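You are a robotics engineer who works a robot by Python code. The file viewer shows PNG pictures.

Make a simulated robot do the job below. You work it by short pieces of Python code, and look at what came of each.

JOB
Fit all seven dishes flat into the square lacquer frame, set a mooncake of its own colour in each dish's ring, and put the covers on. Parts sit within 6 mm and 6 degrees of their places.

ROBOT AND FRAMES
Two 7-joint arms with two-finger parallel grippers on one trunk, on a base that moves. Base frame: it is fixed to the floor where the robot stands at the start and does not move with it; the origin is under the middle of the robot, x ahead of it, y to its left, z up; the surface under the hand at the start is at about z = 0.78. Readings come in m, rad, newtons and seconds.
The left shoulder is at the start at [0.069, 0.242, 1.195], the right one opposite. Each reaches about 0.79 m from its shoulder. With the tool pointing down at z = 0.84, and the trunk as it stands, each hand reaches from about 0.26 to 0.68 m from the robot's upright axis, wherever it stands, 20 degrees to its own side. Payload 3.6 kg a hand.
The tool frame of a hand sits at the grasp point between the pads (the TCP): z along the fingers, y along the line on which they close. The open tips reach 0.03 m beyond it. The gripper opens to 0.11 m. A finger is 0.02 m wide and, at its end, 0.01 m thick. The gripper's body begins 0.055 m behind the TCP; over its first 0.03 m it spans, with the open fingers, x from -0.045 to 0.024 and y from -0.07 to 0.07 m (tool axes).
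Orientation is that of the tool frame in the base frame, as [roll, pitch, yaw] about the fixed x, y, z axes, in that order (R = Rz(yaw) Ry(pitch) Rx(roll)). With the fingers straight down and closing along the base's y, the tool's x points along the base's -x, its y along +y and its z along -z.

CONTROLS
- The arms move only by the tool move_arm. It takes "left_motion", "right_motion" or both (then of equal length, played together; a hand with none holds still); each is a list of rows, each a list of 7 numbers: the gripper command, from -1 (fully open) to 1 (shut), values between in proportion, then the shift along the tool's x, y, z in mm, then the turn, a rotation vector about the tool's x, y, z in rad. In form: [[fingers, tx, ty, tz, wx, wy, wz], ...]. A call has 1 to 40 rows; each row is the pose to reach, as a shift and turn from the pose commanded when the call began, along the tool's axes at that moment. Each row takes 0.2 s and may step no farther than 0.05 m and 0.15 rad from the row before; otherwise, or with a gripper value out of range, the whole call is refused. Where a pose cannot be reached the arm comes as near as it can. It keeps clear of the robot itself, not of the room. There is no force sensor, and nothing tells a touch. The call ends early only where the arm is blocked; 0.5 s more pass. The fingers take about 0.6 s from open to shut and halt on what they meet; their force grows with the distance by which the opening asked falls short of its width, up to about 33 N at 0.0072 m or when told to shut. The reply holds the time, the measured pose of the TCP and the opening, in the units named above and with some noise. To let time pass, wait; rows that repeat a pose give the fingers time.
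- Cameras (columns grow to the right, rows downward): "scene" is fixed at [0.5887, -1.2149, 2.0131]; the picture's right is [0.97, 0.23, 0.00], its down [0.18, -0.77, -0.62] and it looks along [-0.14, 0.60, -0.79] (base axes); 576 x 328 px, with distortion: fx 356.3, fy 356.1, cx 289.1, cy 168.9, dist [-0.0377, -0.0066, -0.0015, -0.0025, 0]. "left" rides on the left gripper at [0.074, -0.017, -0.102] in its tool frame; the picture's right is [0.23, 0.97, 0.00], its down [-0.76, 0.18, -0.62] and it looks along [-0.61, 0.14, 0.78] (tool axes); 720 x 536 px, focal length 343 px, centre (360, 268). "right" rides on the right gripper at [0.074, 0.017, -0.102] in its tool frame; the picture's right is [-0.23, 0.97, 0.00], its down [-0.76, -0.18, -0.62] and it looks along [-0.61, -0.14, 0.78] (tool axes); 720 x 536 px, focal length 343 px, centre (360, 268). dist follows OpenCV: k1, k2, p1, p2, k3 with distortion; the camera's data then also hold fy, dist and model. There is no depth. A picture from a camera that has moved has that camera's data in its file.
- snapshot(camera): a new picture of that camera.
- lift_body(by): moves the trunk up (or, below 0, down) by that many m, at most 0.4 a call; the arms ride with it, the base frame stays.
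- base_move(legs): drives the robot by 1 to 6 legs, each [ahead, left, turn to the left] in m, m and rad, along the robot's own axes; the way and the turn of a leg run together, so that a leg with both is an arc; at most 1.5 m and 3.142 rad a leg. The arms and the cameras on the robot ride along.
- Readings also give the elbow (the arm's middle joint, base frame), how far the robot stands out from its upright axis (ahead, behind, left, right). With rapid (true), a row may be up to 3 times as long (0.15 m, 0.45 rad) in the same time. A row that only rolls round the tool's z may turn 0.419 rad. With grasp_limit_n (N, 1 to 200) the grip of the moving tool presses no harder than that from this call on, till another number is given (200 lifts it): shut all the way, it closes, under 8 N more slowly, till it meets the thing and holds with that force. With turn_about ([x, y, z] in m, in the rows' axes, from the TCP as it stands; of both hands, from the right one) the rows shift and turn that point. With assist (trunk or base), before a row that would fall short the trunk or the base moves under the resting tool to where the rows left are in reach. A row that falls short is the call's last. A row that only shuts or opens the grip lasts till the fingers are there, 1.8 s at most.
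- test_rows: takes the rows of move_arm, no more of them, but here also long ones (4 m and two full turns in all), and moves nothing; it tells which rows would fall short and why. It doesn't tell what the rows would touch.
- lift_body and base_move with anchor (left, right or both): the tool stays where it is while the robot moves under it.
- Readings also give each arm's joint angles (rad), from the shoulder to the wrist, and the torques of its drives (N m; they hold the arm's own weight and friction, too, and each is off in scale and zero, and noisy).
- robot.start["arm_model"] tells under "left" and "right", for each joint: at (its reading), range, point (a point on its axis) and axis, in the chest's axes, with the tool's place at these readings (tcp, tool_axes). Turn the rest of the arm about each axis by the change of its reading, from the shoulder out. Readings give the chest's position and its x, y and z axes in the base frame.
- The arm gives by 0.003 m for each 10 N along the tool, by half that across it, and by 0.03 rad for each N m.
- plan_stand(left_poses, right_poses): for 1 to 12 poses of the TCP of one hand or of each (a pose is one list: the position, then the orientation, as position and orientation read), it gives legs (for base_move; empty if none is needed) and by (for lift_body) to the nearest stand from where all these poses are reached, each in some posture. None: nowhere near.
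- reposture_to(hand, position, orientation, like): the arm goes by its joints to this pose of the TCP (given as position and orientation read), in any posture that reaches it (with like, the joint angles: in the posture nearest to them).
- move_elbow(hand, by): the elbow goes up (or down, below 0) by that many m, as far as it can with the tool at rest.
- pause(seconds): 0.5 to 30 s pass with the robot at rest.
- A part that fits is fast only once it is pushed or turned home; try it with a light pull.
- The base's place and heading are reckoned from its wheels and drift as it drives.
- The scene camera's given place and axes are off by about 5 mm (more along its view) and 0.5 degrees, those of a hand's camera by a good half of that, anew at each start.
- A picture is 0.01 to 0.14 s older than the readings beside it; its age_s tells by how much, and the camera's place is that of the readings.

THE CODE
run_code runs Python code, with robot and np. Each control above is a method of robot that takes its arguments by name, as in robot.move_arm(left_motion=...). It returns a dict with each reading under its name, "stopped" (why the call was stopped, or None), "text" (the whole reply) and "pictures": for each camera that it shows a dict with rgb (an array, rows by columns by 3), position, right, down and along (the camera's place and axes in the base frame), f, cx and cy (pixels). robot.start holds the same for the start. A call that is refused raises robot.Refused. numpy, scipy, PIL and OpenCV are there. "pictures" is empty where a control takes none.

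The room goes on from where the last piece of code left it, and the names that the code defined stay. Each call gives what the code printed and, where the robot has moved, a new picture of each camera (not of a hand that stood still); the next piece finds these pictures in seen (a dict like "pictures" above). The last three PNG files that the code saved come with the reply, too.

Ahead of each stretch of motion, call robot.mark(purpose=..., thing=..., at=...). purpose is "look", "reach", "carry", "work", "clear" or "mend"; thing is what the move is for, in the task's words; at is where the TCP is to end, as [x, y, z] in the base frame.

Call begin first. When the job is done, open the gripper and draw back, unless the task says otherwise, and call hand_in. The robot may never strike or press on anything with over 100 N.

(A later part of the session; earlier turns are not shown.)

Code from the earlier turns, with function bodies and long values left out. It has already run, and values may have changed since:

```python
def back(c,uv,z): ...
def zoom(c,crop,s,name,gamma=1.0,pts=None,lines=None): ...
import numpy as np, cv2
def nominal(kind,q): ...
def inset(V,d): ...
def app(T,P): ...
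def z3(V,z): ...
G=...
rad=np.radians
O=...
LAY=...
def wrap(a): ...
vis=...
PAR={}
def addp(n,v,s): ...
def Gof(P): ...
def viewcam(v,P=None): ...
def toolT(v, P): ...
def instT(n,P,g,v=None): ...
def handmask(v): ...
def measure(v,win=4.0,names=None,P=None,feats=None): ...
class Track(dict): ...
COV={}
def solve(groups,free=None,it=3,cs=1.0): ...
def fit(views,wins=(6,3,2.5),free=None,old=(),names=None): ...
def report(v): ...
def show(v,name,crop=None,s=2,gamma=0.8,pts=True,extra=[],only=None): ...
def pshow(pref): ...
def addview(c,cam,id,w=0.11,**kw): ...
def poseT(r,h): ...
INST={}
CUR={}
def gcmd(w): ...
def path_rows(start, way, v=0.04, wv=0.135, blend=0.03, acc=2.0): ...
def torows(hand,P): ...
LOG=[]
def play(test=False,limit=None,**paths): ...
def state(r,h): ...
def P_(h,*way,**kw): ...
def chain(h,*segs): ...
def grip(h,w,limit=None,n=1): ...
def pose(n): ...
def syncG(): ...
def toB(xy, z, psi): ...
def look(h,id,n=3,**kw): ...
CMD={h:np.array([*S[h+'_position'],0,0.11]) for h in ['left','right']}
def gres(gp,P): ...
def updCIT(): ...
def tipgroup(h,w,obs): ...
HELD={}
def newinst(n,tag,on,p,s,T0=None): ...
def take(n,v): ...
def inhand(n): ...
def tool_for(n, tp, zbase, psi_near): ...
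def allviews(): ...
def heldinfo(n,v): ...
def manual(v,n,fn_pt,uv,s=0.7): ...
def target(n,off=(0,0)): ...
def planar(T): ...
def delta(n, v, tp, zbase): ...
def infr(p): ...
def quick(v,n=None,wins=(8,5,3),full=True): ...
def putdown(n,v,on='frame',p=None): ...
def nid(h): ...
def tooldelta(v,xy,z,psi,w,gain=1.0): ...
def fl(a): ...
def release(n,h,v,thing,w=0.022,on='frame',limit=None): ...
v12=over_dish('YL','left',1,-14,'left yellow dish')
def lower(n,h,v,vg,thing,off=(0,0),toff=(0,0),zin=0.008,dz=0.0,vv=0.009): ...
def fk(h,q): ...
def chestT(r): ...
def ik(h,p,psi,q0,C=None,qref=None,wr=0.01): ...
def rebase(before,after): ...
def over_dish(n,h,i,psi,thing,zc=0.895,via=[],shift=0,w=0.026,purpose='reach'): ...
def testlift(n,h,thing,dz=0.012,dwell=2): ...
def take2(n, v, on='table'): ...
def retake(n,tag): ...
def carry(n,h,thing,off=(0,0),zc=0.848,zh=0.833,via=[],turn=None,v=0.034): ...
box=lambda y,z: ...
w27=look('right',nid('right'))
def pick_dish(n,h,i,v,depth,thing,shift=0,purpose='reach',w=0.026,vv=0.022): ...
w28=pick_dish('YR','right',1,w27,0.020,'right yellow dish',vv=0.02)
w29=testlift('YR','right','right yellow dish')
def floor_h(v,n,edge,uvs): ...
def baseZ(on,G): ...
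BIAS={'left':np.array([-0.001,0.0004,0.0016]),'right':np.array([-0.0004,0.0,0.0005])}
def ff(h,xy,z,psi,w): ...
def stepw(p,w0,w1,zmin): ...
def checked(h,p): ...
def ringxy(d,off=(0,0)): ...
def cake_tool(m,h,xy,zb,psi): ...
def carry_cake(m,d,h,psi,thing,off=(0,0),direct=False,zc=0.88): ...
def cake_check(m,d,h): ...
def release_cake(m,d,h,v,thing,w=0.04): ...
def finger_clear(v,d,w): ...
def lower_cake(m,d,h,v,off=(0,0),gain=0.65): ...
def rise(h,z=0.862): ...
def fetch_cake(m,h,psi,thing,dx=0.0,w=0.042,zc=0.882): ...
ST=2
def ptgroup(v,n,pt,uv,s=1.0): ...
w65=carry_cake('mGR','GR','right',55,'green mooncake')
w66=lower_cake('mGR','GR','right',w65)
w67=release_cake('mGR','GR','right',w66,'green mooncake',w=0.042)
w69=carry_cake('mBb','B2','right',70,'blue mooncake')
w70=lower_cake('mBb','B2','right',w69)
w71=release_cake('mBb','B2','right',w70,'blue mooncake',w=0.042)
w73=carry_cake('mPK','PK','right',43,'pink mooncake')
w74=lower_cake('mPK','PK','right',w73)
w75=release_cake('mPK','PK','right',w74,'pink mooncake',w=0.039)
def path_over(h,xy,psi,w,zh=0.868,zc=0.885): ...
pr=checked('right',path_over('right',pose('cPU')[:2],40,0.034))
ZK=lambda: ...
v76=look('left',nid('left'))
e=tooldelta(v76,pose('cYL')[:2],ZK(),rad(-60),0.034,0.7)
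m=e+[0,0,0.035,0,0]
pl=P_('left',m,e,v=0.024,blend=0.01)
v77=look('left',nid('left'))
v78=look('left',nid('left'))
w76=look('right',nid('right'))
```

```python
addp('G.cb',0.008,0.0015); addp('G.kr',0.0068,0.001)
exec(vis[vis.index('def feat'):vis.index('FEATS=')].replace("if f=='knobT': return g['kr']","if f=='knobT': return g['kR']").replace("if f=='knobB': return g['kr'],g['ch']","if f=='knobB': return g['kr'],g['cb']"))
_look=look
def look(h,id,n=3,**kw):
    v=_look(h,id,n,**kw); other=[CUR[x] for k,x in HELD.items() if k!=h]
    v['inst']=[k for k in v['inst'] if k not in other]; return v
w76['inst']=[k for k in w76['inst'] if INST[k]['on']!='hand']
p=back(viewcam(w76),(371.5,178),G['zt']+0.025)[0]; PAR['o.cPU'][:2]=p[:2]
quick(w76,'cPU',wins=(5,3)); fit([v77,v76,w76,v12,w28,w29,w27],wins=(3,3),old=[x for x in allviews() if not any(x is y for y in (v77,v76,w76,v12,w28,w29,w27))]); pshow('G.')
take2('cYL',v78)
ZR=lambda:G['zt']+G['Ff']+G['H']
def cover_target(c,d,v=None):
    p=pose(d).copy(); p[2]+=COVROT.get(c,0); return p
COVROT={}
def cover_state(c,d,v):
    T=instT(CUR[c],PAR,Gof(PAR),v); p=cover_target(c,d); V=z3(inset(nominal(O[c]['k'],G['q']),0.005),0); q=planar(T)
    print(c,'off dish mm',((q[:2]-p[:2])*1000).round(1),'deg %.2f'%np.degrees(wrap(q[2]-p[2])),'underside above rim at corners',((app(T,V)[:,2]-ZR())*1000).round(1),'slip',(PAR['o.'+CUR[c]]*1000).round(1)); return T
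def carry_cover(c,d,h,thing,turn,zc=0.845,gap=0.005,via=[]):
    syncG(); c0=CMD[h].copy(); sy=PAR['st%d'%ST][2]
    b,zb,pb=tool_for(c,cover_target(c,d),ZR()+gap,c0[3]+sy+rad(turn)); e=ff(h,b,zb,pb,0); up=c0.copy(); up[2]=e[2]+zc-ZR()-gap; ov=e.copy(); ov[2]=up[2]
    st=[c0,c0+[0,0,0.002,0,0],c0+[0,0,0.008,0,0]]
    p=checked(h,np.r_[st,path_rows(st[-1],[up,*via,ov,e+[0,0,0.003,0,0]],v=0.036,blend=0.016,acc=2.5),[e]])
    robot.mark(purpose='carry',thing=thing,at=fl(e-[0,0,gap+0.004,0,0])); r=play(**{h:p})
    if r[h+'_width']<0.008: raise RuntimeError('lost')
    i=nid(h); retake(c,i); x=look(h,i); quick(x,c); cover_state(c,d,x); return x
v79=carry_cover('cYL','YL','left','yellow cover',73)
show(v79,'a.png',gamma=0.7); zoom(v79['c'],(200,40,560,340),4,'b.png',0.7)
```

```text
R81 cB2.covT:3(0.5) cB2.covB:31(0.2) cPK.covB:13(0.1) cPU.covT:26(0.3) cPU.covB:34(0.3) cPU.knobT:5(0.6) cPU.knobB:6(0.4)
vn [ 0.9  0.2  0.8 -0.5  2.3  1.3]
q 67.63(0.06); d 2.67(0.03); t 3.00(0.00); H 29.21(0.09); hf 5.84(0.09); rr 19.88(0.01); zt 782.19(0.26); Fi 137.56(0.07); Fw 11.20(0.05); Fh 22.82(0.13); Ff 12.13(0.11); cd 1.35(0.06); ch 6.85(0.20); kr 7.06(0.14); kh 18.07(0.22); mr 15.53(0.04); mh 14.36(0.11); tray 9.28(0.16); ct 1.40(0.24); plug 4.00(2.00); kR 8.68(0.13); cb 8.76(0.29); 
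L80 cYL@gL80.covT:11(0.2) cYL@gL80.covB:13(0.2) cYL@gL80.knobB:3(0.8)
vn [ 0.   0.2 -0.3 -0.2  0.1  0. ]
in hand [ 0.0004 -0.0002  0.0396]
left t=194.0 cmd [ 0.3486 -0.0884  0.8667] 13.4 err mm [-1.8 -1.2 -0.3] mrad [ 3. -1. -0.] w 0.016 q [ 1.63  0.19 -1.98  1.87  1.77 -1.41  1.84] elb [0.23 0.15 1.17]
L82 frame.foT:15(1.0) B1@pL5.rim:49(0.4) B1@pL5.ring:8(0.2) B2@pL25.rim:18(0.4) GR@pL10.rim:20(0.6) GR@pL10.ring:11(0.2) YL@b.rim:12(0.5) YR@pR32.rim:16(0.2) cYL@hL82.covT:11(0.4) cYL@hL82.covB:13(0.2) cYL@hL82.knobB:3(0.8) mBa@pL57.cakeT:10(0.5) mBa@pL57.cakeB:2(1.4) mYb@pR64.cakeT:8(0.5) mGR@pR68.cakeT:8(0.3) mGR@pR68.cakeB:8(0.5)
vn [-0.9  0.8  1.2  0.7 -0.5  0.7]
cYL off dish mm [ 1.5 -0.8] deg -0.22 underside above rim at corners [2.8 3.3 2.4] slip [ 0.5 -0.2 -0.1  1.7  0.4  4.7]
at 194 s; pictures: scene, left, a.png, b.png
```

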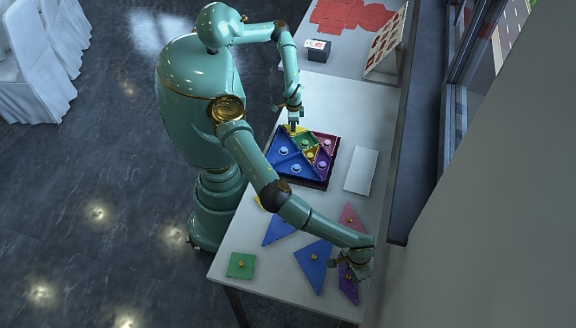

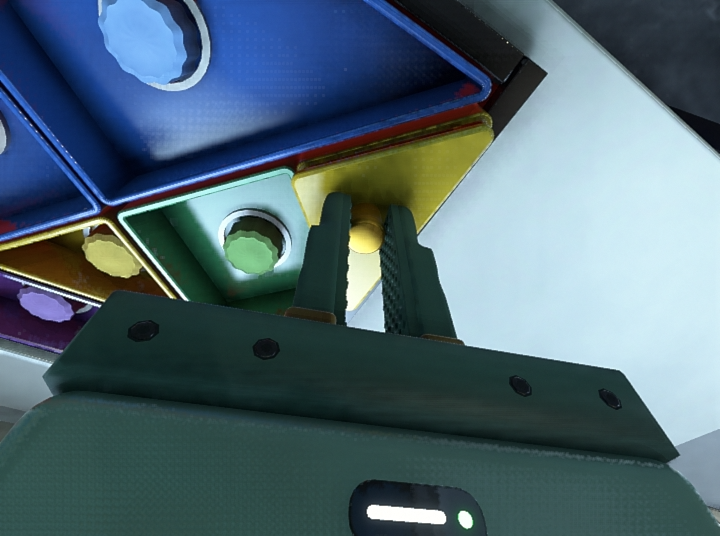

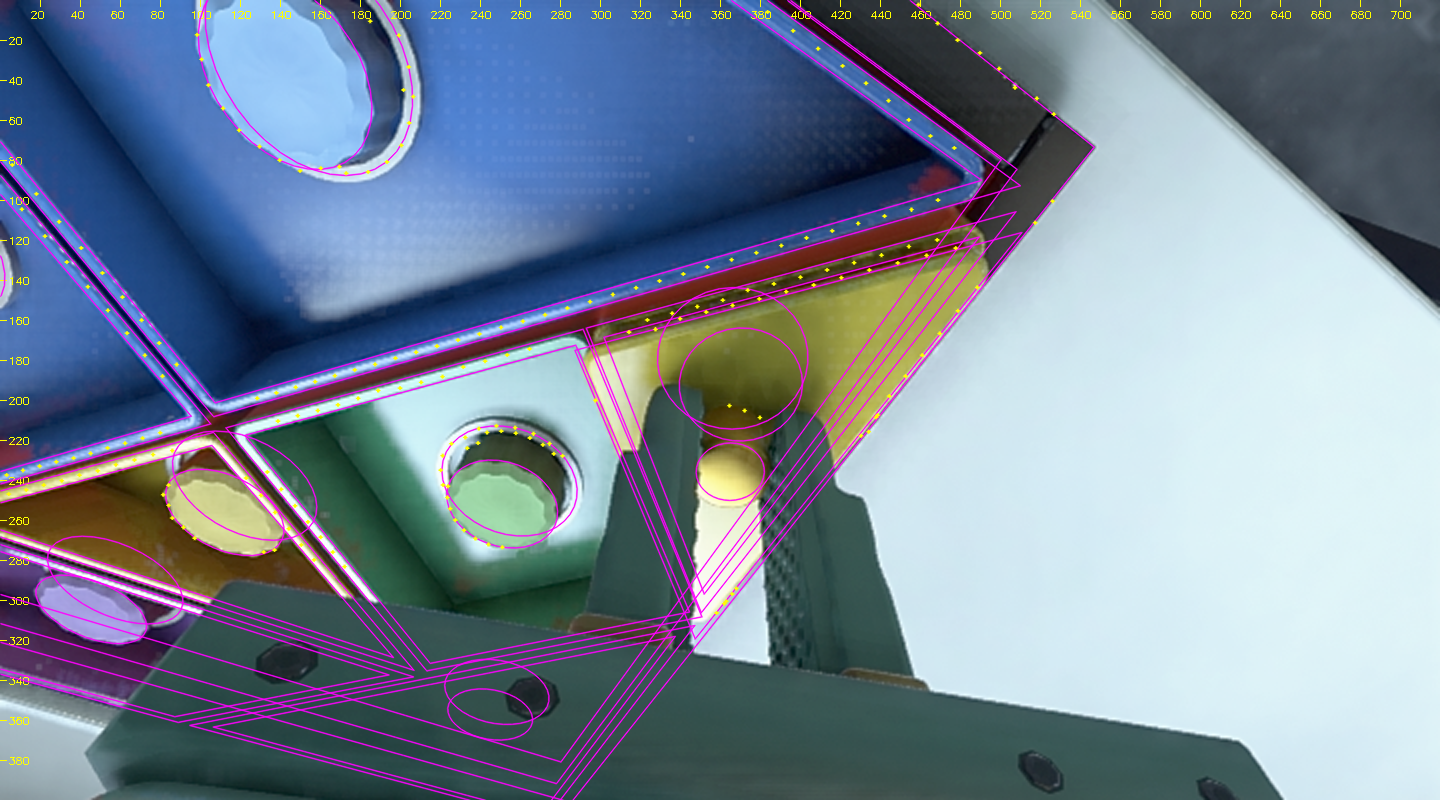

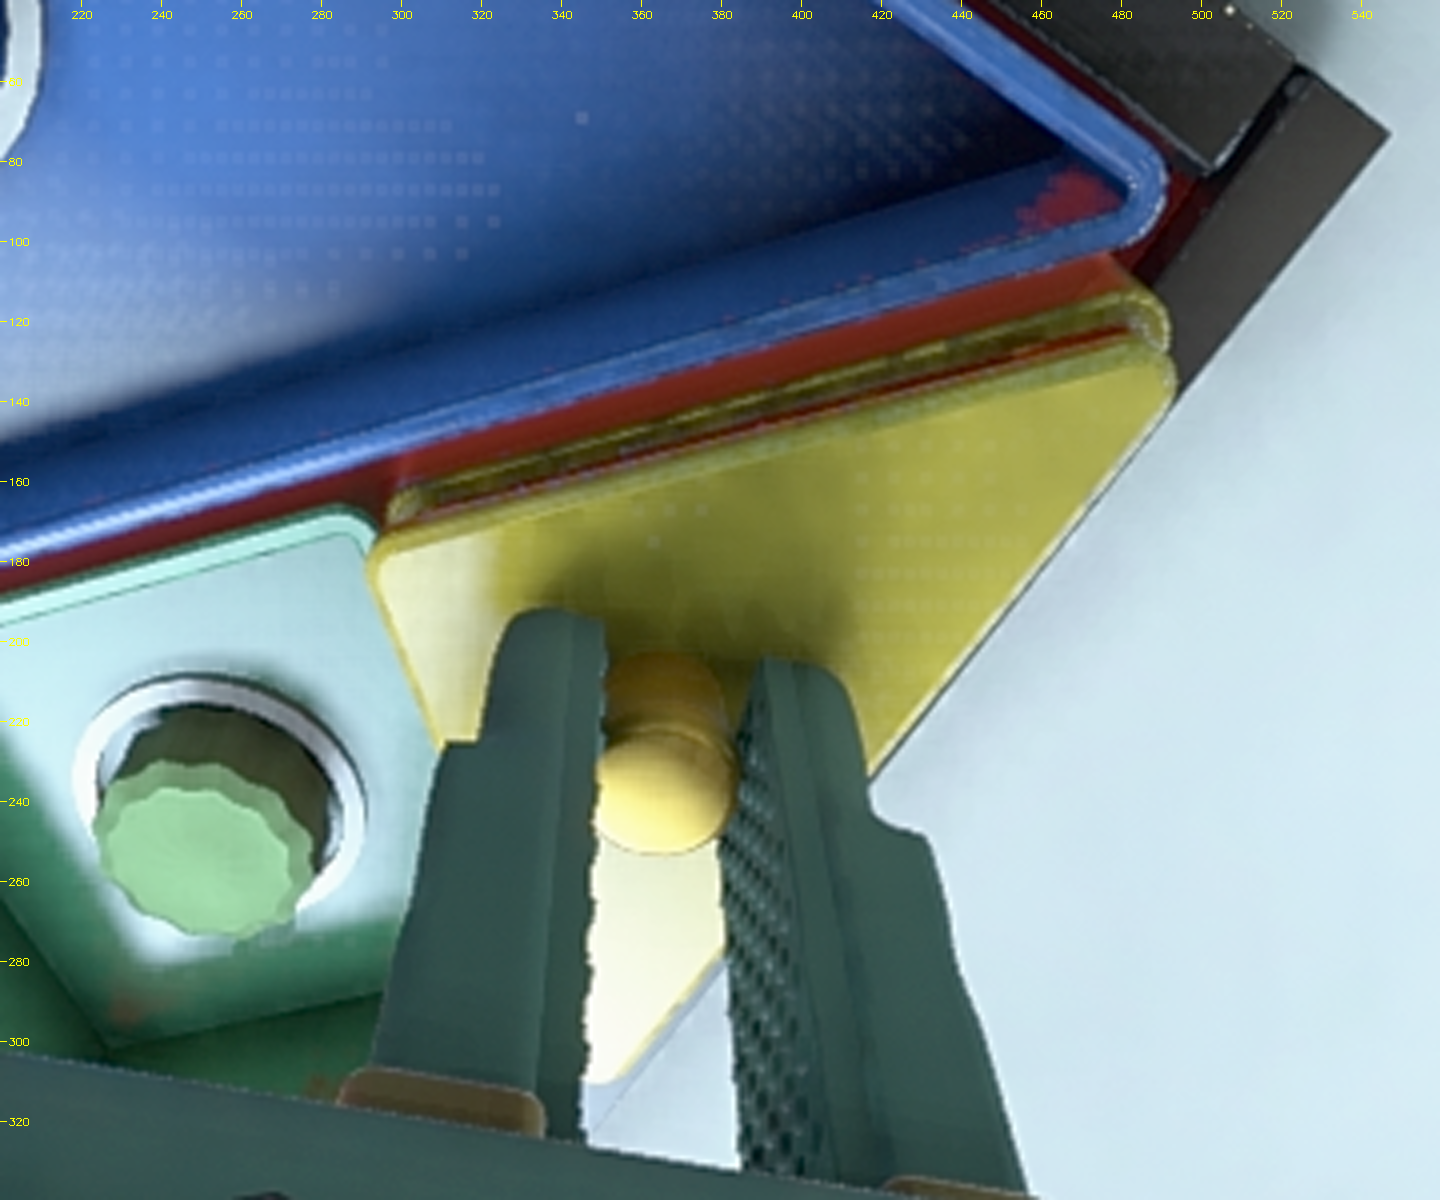

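```python
show(v79,'a.png',None,1.5,0.8) if False else None
import inspect
cover_state('cYL','YL',v79)
from PIL import Image
for c in ['left','right','scene']:
    r=robot.snapshot(camera=c); im=r['pictures'][c]['rgb']; Image.fromarray(im).resize((im.shape[1]*2,im.shape[0]*2),Image.LANCZOS).save(c+'_now.png')
```

```text
look (h, id, n=3, **kw)
cYL off dish mm [ 1.5 -0.8] deg -0.22 underside above rim at corners [2.8 3.3 2.4] slip [ 0.5 -0.2 -0.1  1.7  0.4  4.7]
at 194 s; pictures: left_now.png, right_now.png, scene_now.png
```

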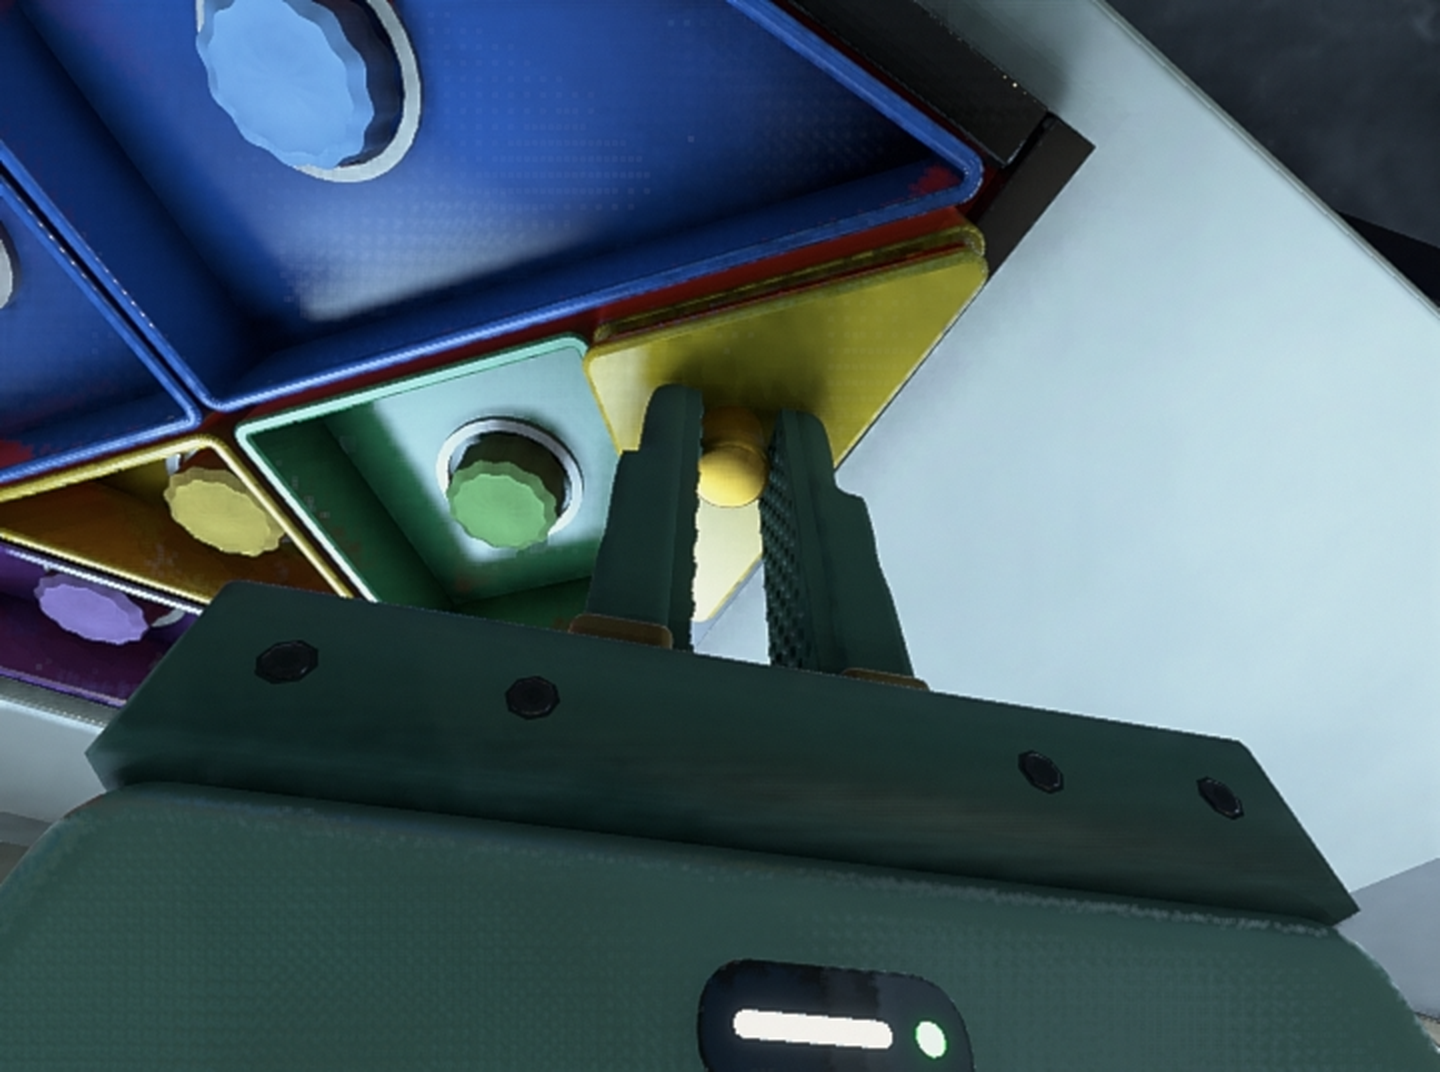

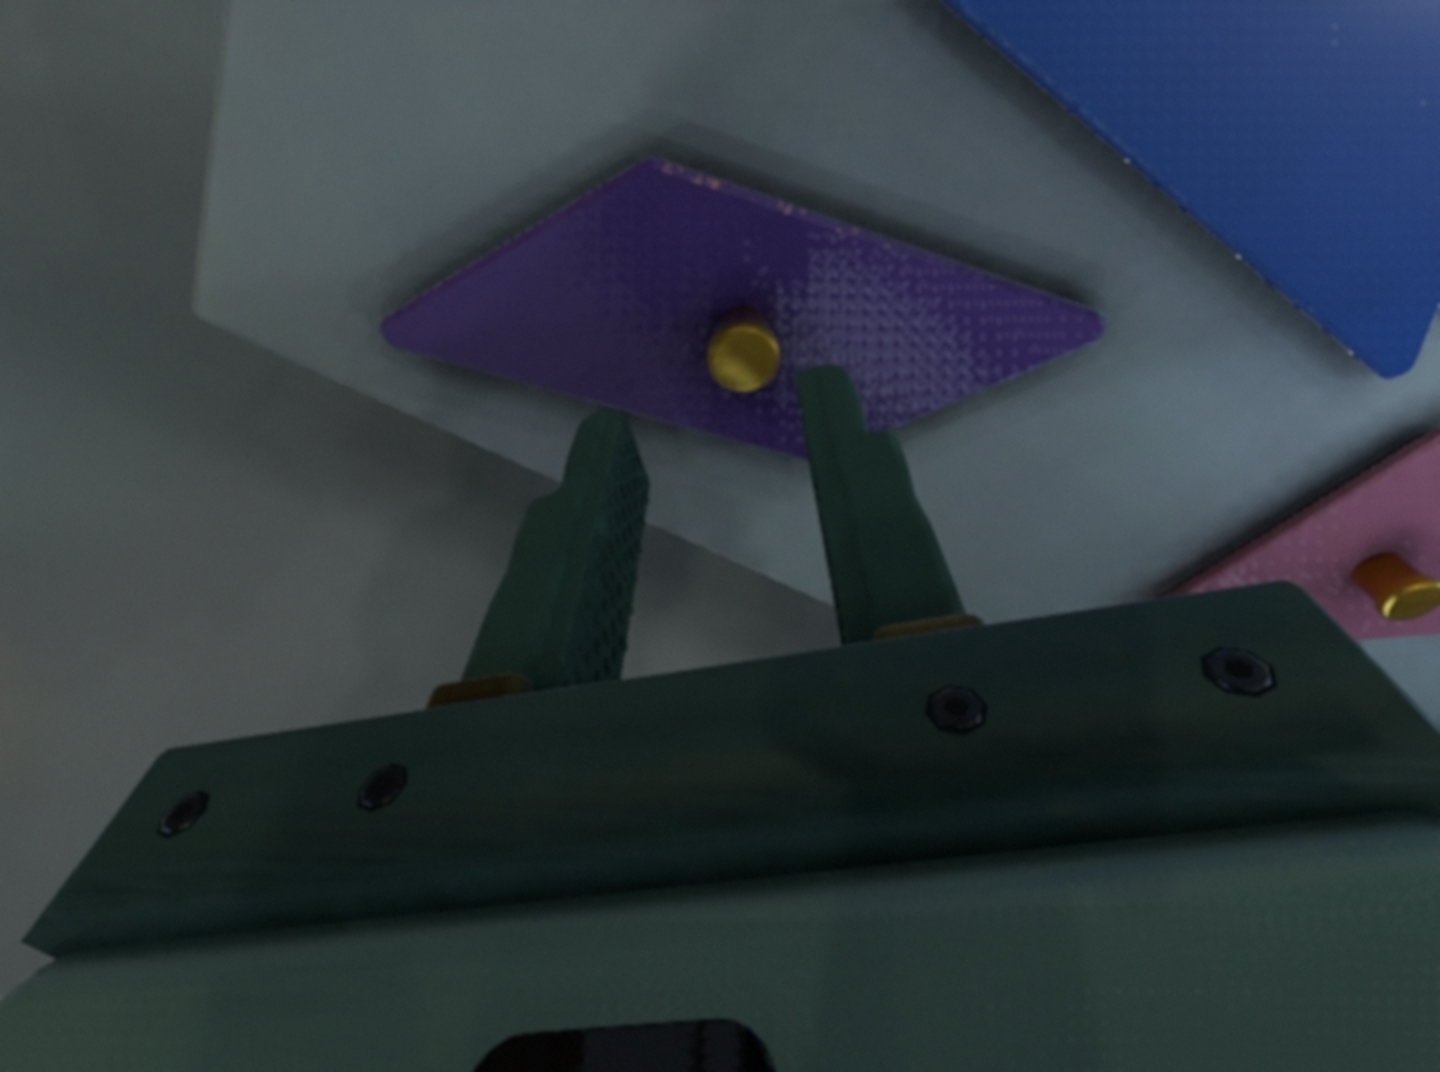

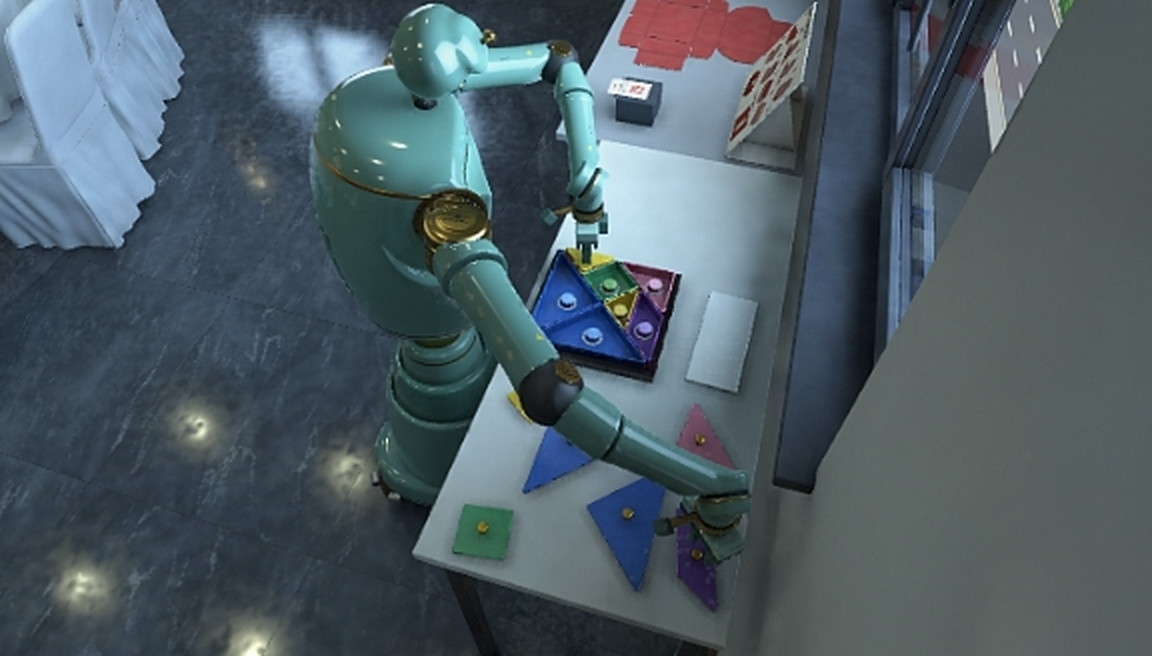

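```python
ims=[robot.snapshot(camera='left')['pictures']['left']['rgb'].astype(float) for _ in range(6)]
im=np.mean(ims,0)
def zz(im,crop,s,name,gamma=0.7):
    x0,y0,x1,y1=crop; a=(np.clip(im[y0:y1,x0:x1]/255,0,1)**gamma*255).astype(np.uint8)
    Image.fromarray(a).resize((a.shape[1]*s,a.shape[0]*s),Image.BICUBIC).save(name)
zz(im,(270,80,520,240),6,'a.png')
show(v79,'b.png',(270,80,520,330),5,0.7)
```

```text
at 194 s; pictures: a.png, b.png
```

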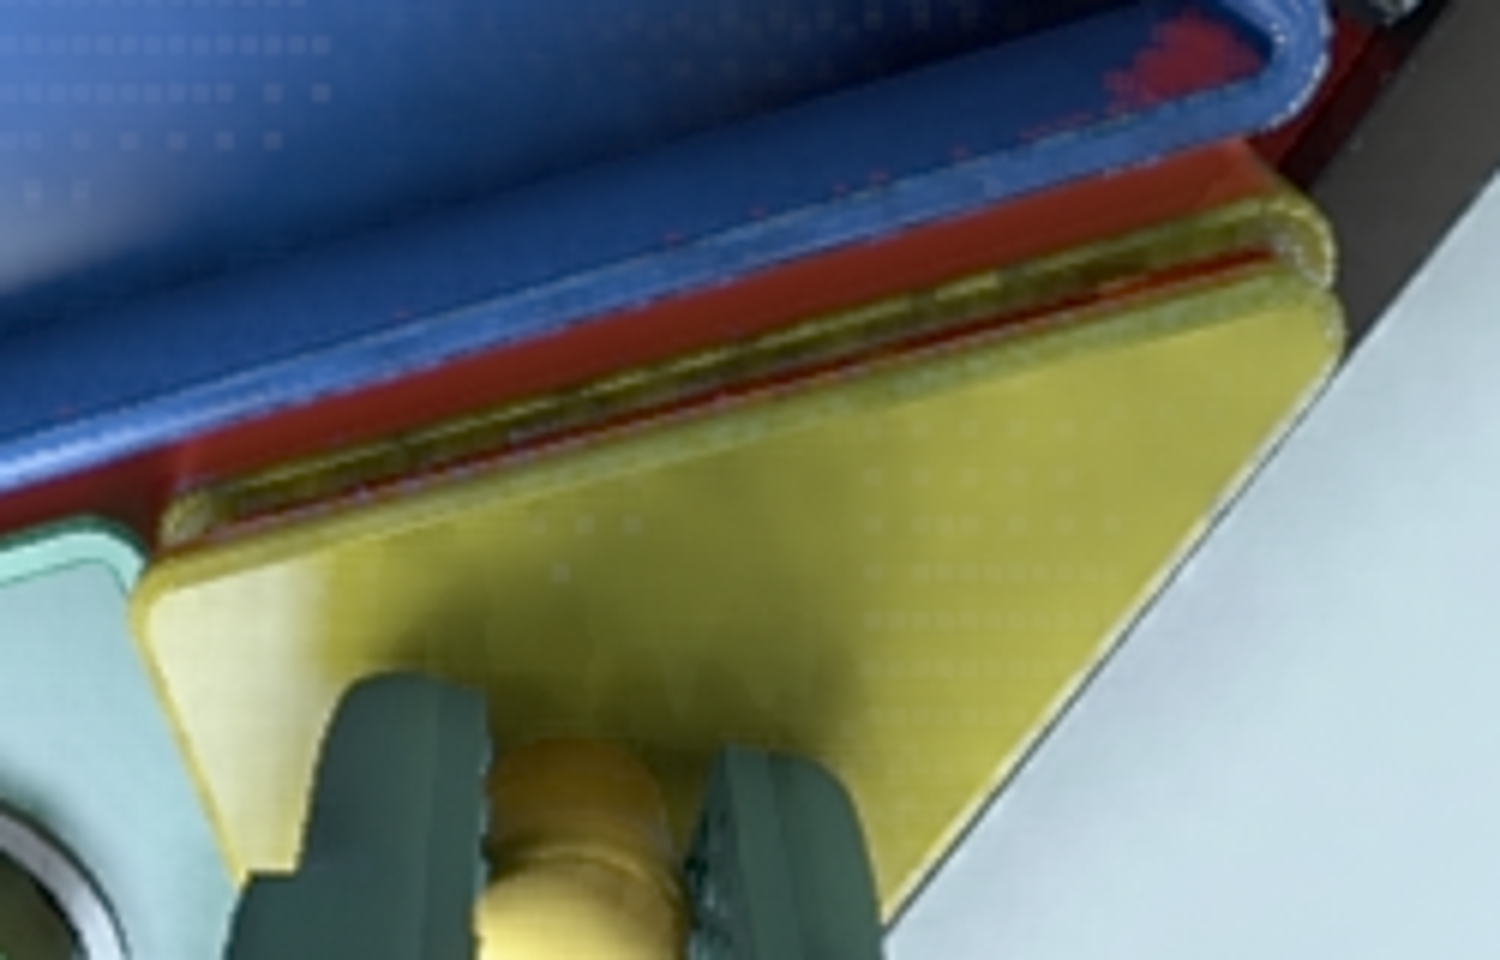

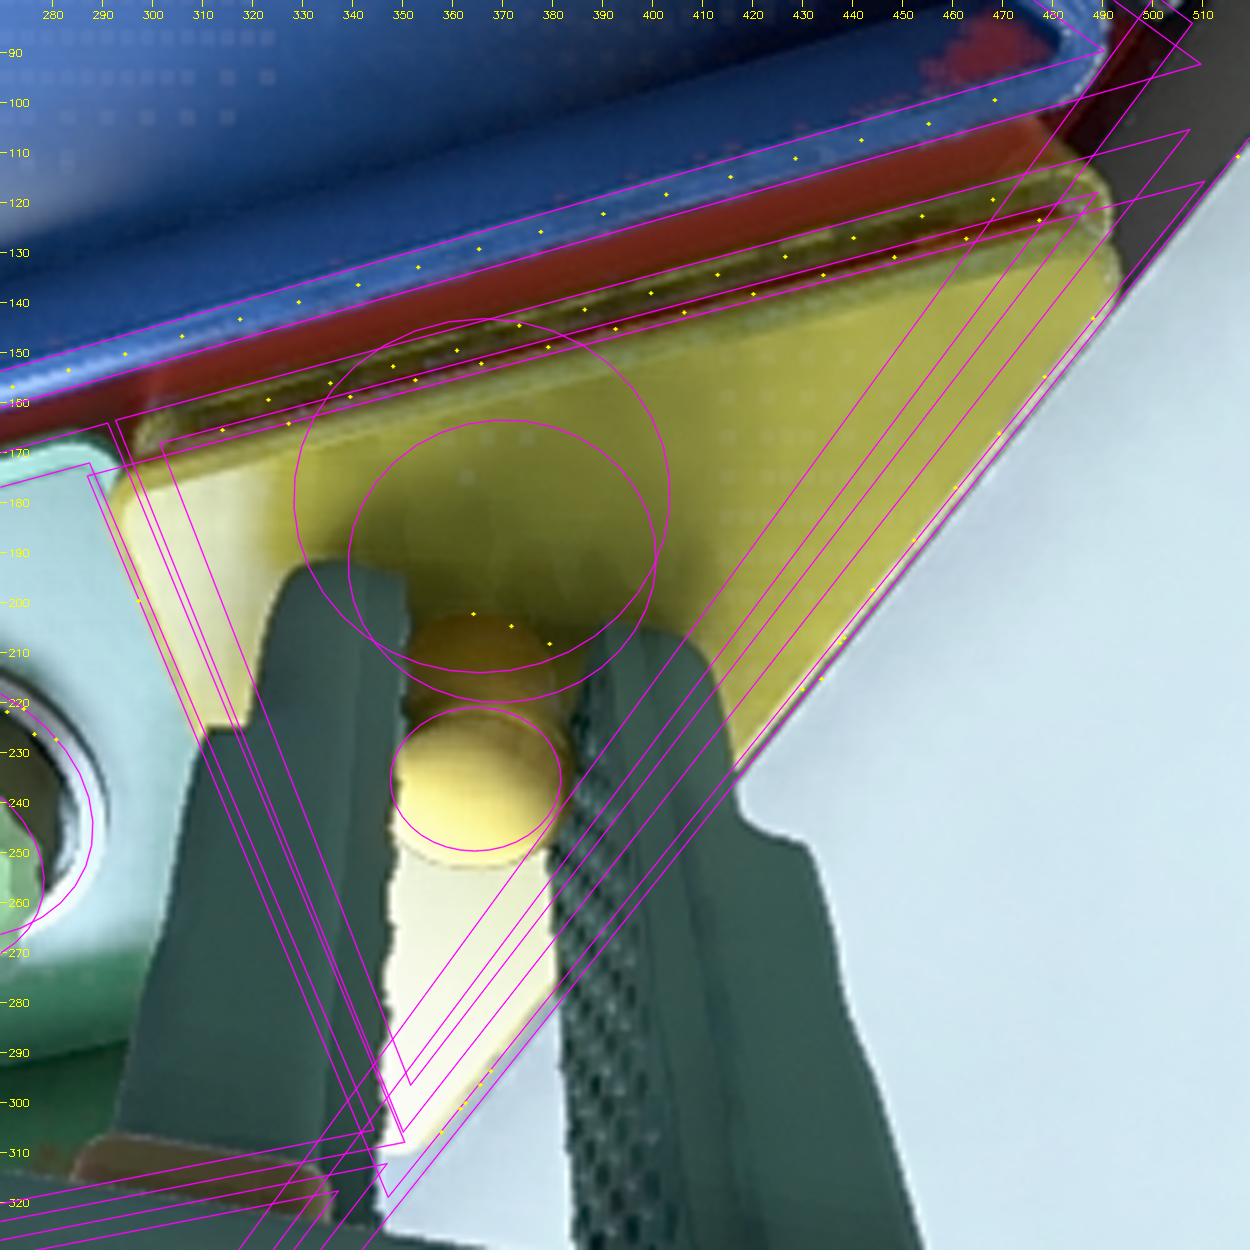

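```python
def seat(c,d,v,thing,press=0.0012,gain=0.8,plug=None):
    h=v['cam']; plug=G['plug'] if plug is None else plug
    e=delta(c,v,cover_target(c,d),ZR()-plug-press); c0=CMD[h].copy()
    e[:2]=c0[:2]+(e[:2]-c0[:2])*gain; e[3]=c0[3]+(e[3]-c0[3])*gain
    a=e.copy(); a[2]=c0[2]
    rows=[a+[0,0,(e[2]-a[2])*f,0,0] for f in (0.05,0.25,0.55,0.85,1.0)]
    robot.mark(purpose='carry',thing=thing,at=fl(e)); r=play(**{h:np.array(rows)}); state(r,h)
    i=nid(h); retake(c,i); x=look(h,i); quick(x,c); cover_state(c,d,x); return x
v80=seat('cYL','YL',v79,'yellow cover')
im=np.mean([robot.snapshot(camera='left')['pictures']['left']['rgb'].astype(float) for _ in range(5)],0)
zz(im,(270,80,520,330),5,'a.png')
show(v80,'b.png',(270,80,520,330),5,0.7)
```

```text
shift mm [-1.5  0.8 -8. ] turn deg 0.22
left t=195.2 cmd [ 0.3473 -0.0878  0.8587] 13.6 err mm [-2.9 -1.   2.4] mrad [ 7. -4.  2.] w 0.016 q [ 1.62  0.18 -1.99  1.87  1.76 -1.41  1.86] elb [0.23 0.15 1.17]
left t=195.2 cmd [ 0.3473 -0.0878  0.8587] 13.6 err mm [-2.9 -1.   2.4] mrad [ 7. -4.  2.] w 0.016 q [ 1.62  0.18 -1.99  1.87  1.76 -1.41  1.86] elb [0.23 0.15 1.17]
L83 frame.foT:25(0.2) B1@pL5.rim:48(0.3) B1@pL5.ring:9(0.6) B2@pL25.rim:15(0.5) GR@pL10.rim:19(0.6) GR@pL10.ring:11(0.3) YR@pR32.rim:13(0.2) cYL@hL83.covT:12(0.2) cYL@hL83.covB:12(1.7) cYL@hL83.knobB:2(0.4) mBa@pL57.cakeT:11(0.4) mBa@pL57.cakeB:4(1.4) mYb@pR64.cakeT:4(0.8) mGR@pR68.cakeT:8(0.2) mGR@pR68.cakeB:8(0.4)
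vn [ 0.1  0.9  0.9 -0.7  0.8 -0.1]
cYL off dish mm [-1.  0.] deg 0.23 underside above rim at corners [-1.3 -0.5 -1.4] slip [ 0.2 -0.7  0.8  1.3  0.6  6.2]
at 195 s; pictures: scene, left, a.png, b.png
```

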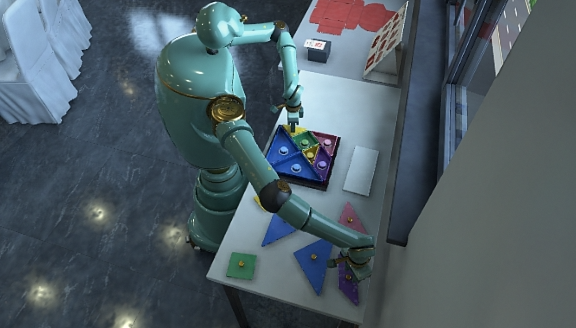

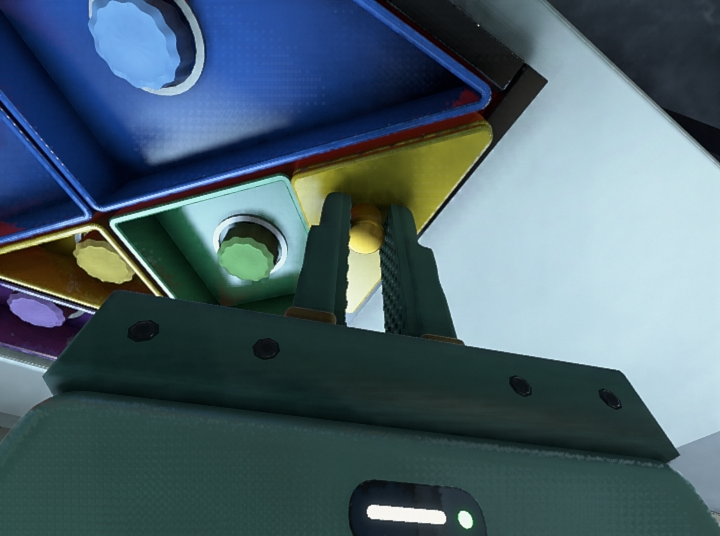

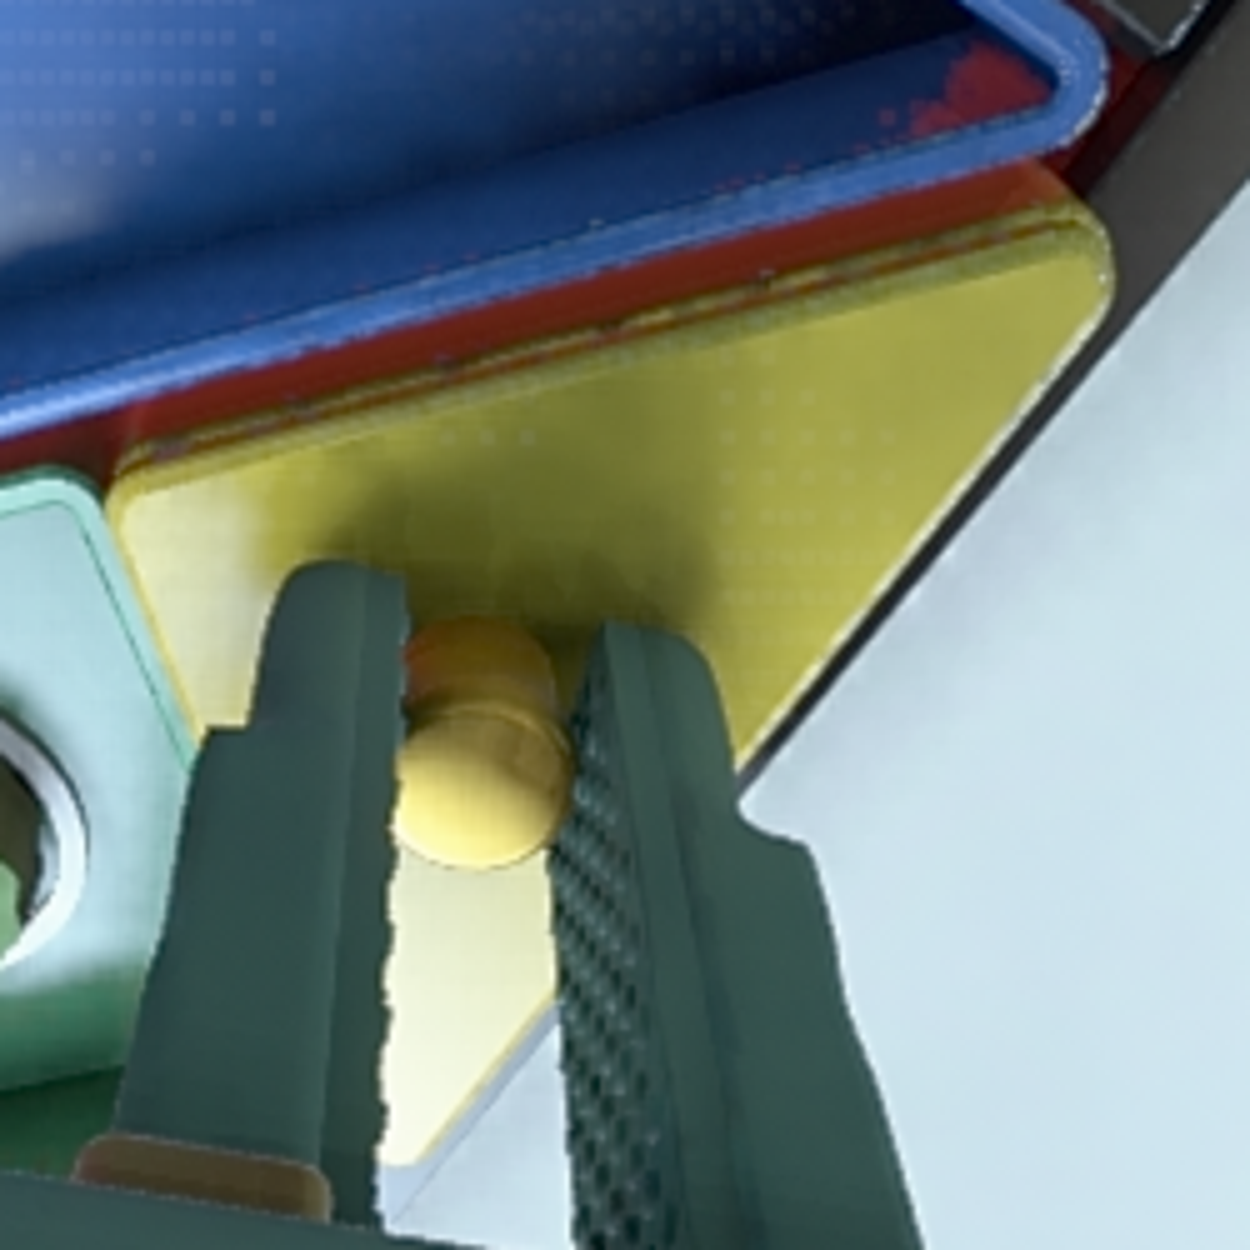

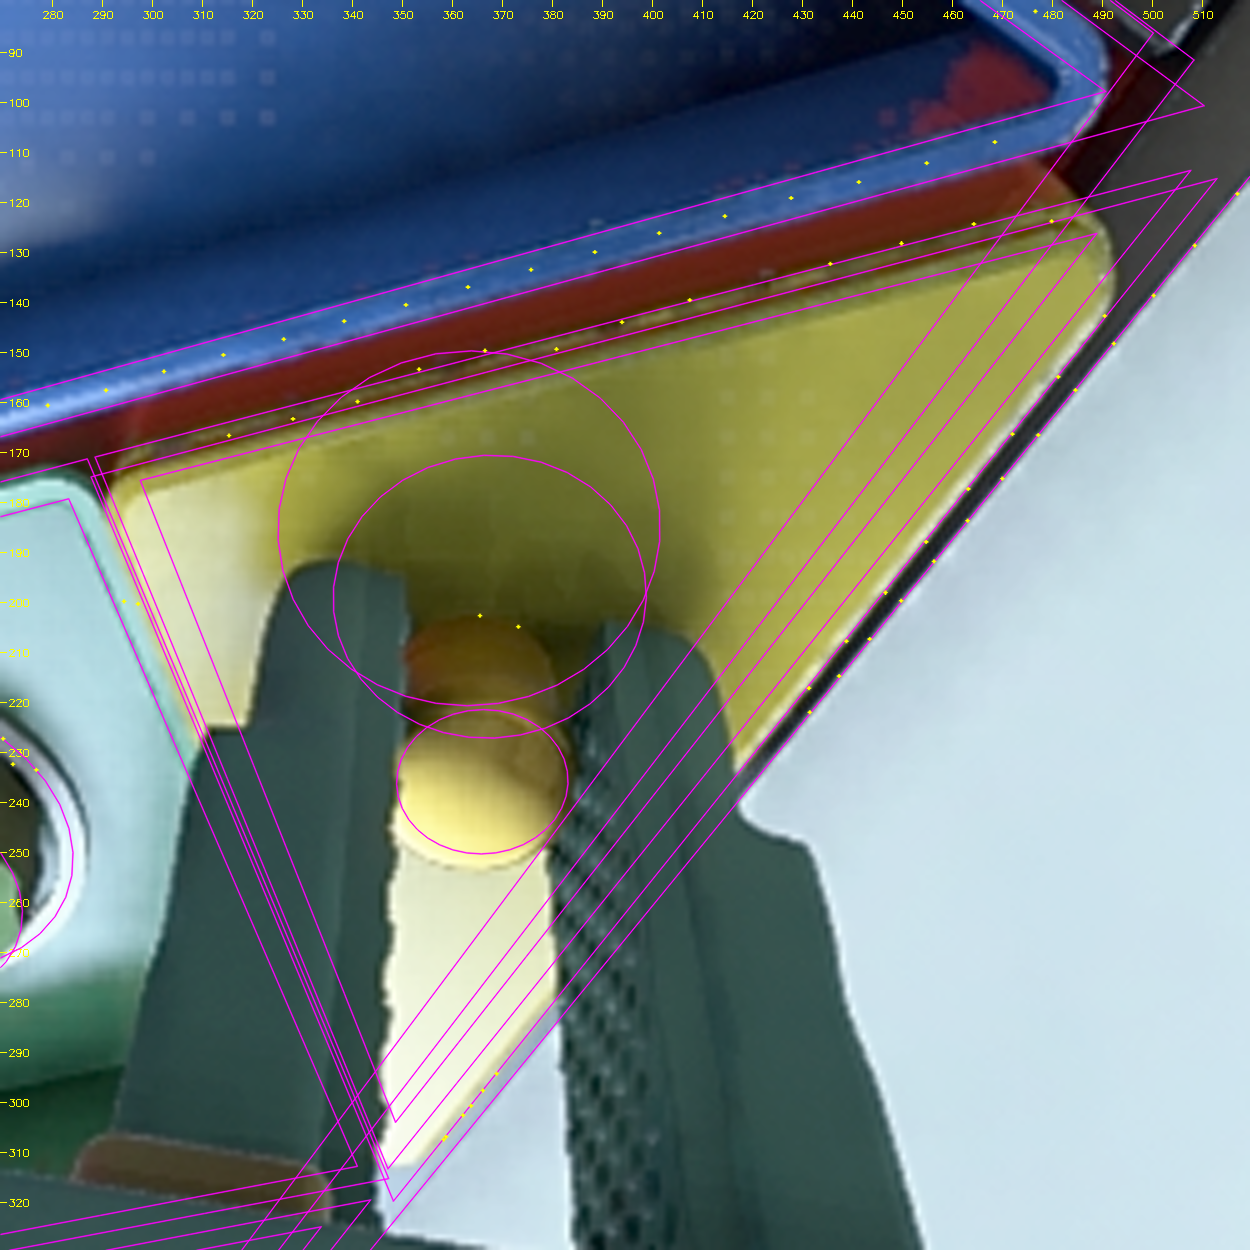

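```python
print(v79.keys())
for v in (v79,v80):
    print(v['cmd'].round(4), toolT(v,PAR)[:3,3].round(4), (PAR['vn.'+v['id']]*1000).round(1))
    for k in v:
        if k not in ('rgb','im','cmd','inst','meas','obs','lab') and not isinstance(v[k],(list,dict)) and np.size(v[k])<20: print('  ',k,np.round(v[k],4) if not isinstance(v[k],str) else v[k])
print(len(LOG)); 
for r in LOG[-4:]:
    if isinstance(r,dict): print({k:np.round(r[k],4) for k in r if k.startswith('left') })
    else: print(type(r), len(r))
```

```text
dict_keys(['cam', 'c', 'id', 'T', 'st', 'w', 'inst', 'r', 'cmd', 'f', 'gr'])
[ 0.3486 -0.0884  0.8667  0.2341  0.    ] [ 0.3466 -0.0861  0.8661] [-0.9  0.7  1.1  0.7 -0.5  0.6]
   cam left
   id L82
   T [[-0.4463  0.6981  0.5599  0.2785]
 [ 0.8949  0.3466  0.2812 -0.1228]
 [ 0.0023  0.6265 -0.7794  0.9683]
 [ 0.      0.      0.      1.    ]]
   st 2
   w 0.016
[ 0.3473 -0.0878  0.8587  0.2372  0.    ] [ 0.3447 -0.0858  0.8612] [ 0.1  0.9  0.9 -0.7  0.8 -0.1]
   cam left
   id L83
   T [[-0.4525  0.696   0.5575  0.2773]
 [ 0.8918  0.3494  0.2875 -0.1244]
 [ 0.0053  0.6273 -0.7788  0.963 ]
 [ 0.      0.      0.      1.    ]]
   st 2
   w 0.016
96
{'left_position': array([0.3351, 0.2126, 0.8236]), 'left_orientation': array([3.136, 0.   , 2.097]), 'left_width': np.float64(0.0345), 'left_joint angles': array([ 1.45 ,  0.785, -1.796,  1.524,  1.777, -1.368, -0.386]), 'left_joint torques': array([12.7 ,  1.68,  6.  ,  0.7 , -0.01, -0.09, -0.05]), 'left_elbow': array([0.0735, 0.2588, 1.1349]), "left joints allow a turn about the tool's z of": array([ 2.618, -3.491])}
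{'left_position': array([0.3354, 0.2128, 0.8235]), 'left_orientation': array([ 3.136, -0.001,  2.096]), 'left_width': np.float64(0.016), 'left_joint angles': array([ 1.45 ,  0.784, -1.796,  1.522,  1.778, -1.37 , -0.387]), 'left_joint torques': array([12.1 ,  0.97,  5.9 ,  0.59,  0.14,  0.16, -0.1 ]), 'left_elbow': array([0.0729, 0.2578, 1.1338]), "left joints allow a turn about the tool's z of": array([ 2.618, -3.491])}
{'left_position': array([ 0.3468, -0.0896,  0.8664]), 'left_orientation': array([ 3.139,  0.002, -2.908]), 'left_width': np.float64(0.016), 'left_joint angles': array([ 1.634,  0.187, -1.979,  1.869,  1.77 , -1.412,  1.845]), 'left_joint torques': array([12.16, -0.6 ,  5.59,  1.09,  0.03,  0.13, -0.05]), 'left_elbow': array([0.2284, 0.1459, 1.1682]), "left joints allow a turn about the tool's z of": array([ 4.887, -1.222])}
{'left_position': array([ 0.3444, -0.0888,  0.8611]), 'left_orientation': array([ 3.136,  0.005, -2.902]), 'left_width': np.float64(0.016), 'left_joint angles': array([ 1.625,  0.185, -1.988,  1.866,  1.756, -1.41 ,  1.857]), 'left_joint torques': array([ 9.36, -0.91,  3.61, -0.74, -0.3 ,  0.23, -0.04]), 'left_elbow': array([0.2255, 0.1479, 1.1655]), "left joints allow a turn about the tool's z of": array([ 4.887, -1.222])}
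at 195 s; pictures: none, as the robot has not moved
```

```python
imr=np.mean([robot.snapshot(camera='right')['pictures']['right']['rgb'].astype(float) for _ in range(10)],0)
zz(imr,(540,190,720,340),8,'a.png',0.5)
zz(imr,(170,50,570,250),4,'b.png',0.5)
zz(imr,(560,60,720,210),8,'c.png',0.5)
```

```text
at 195 s; pictures: a.png, b.png, c.png
```

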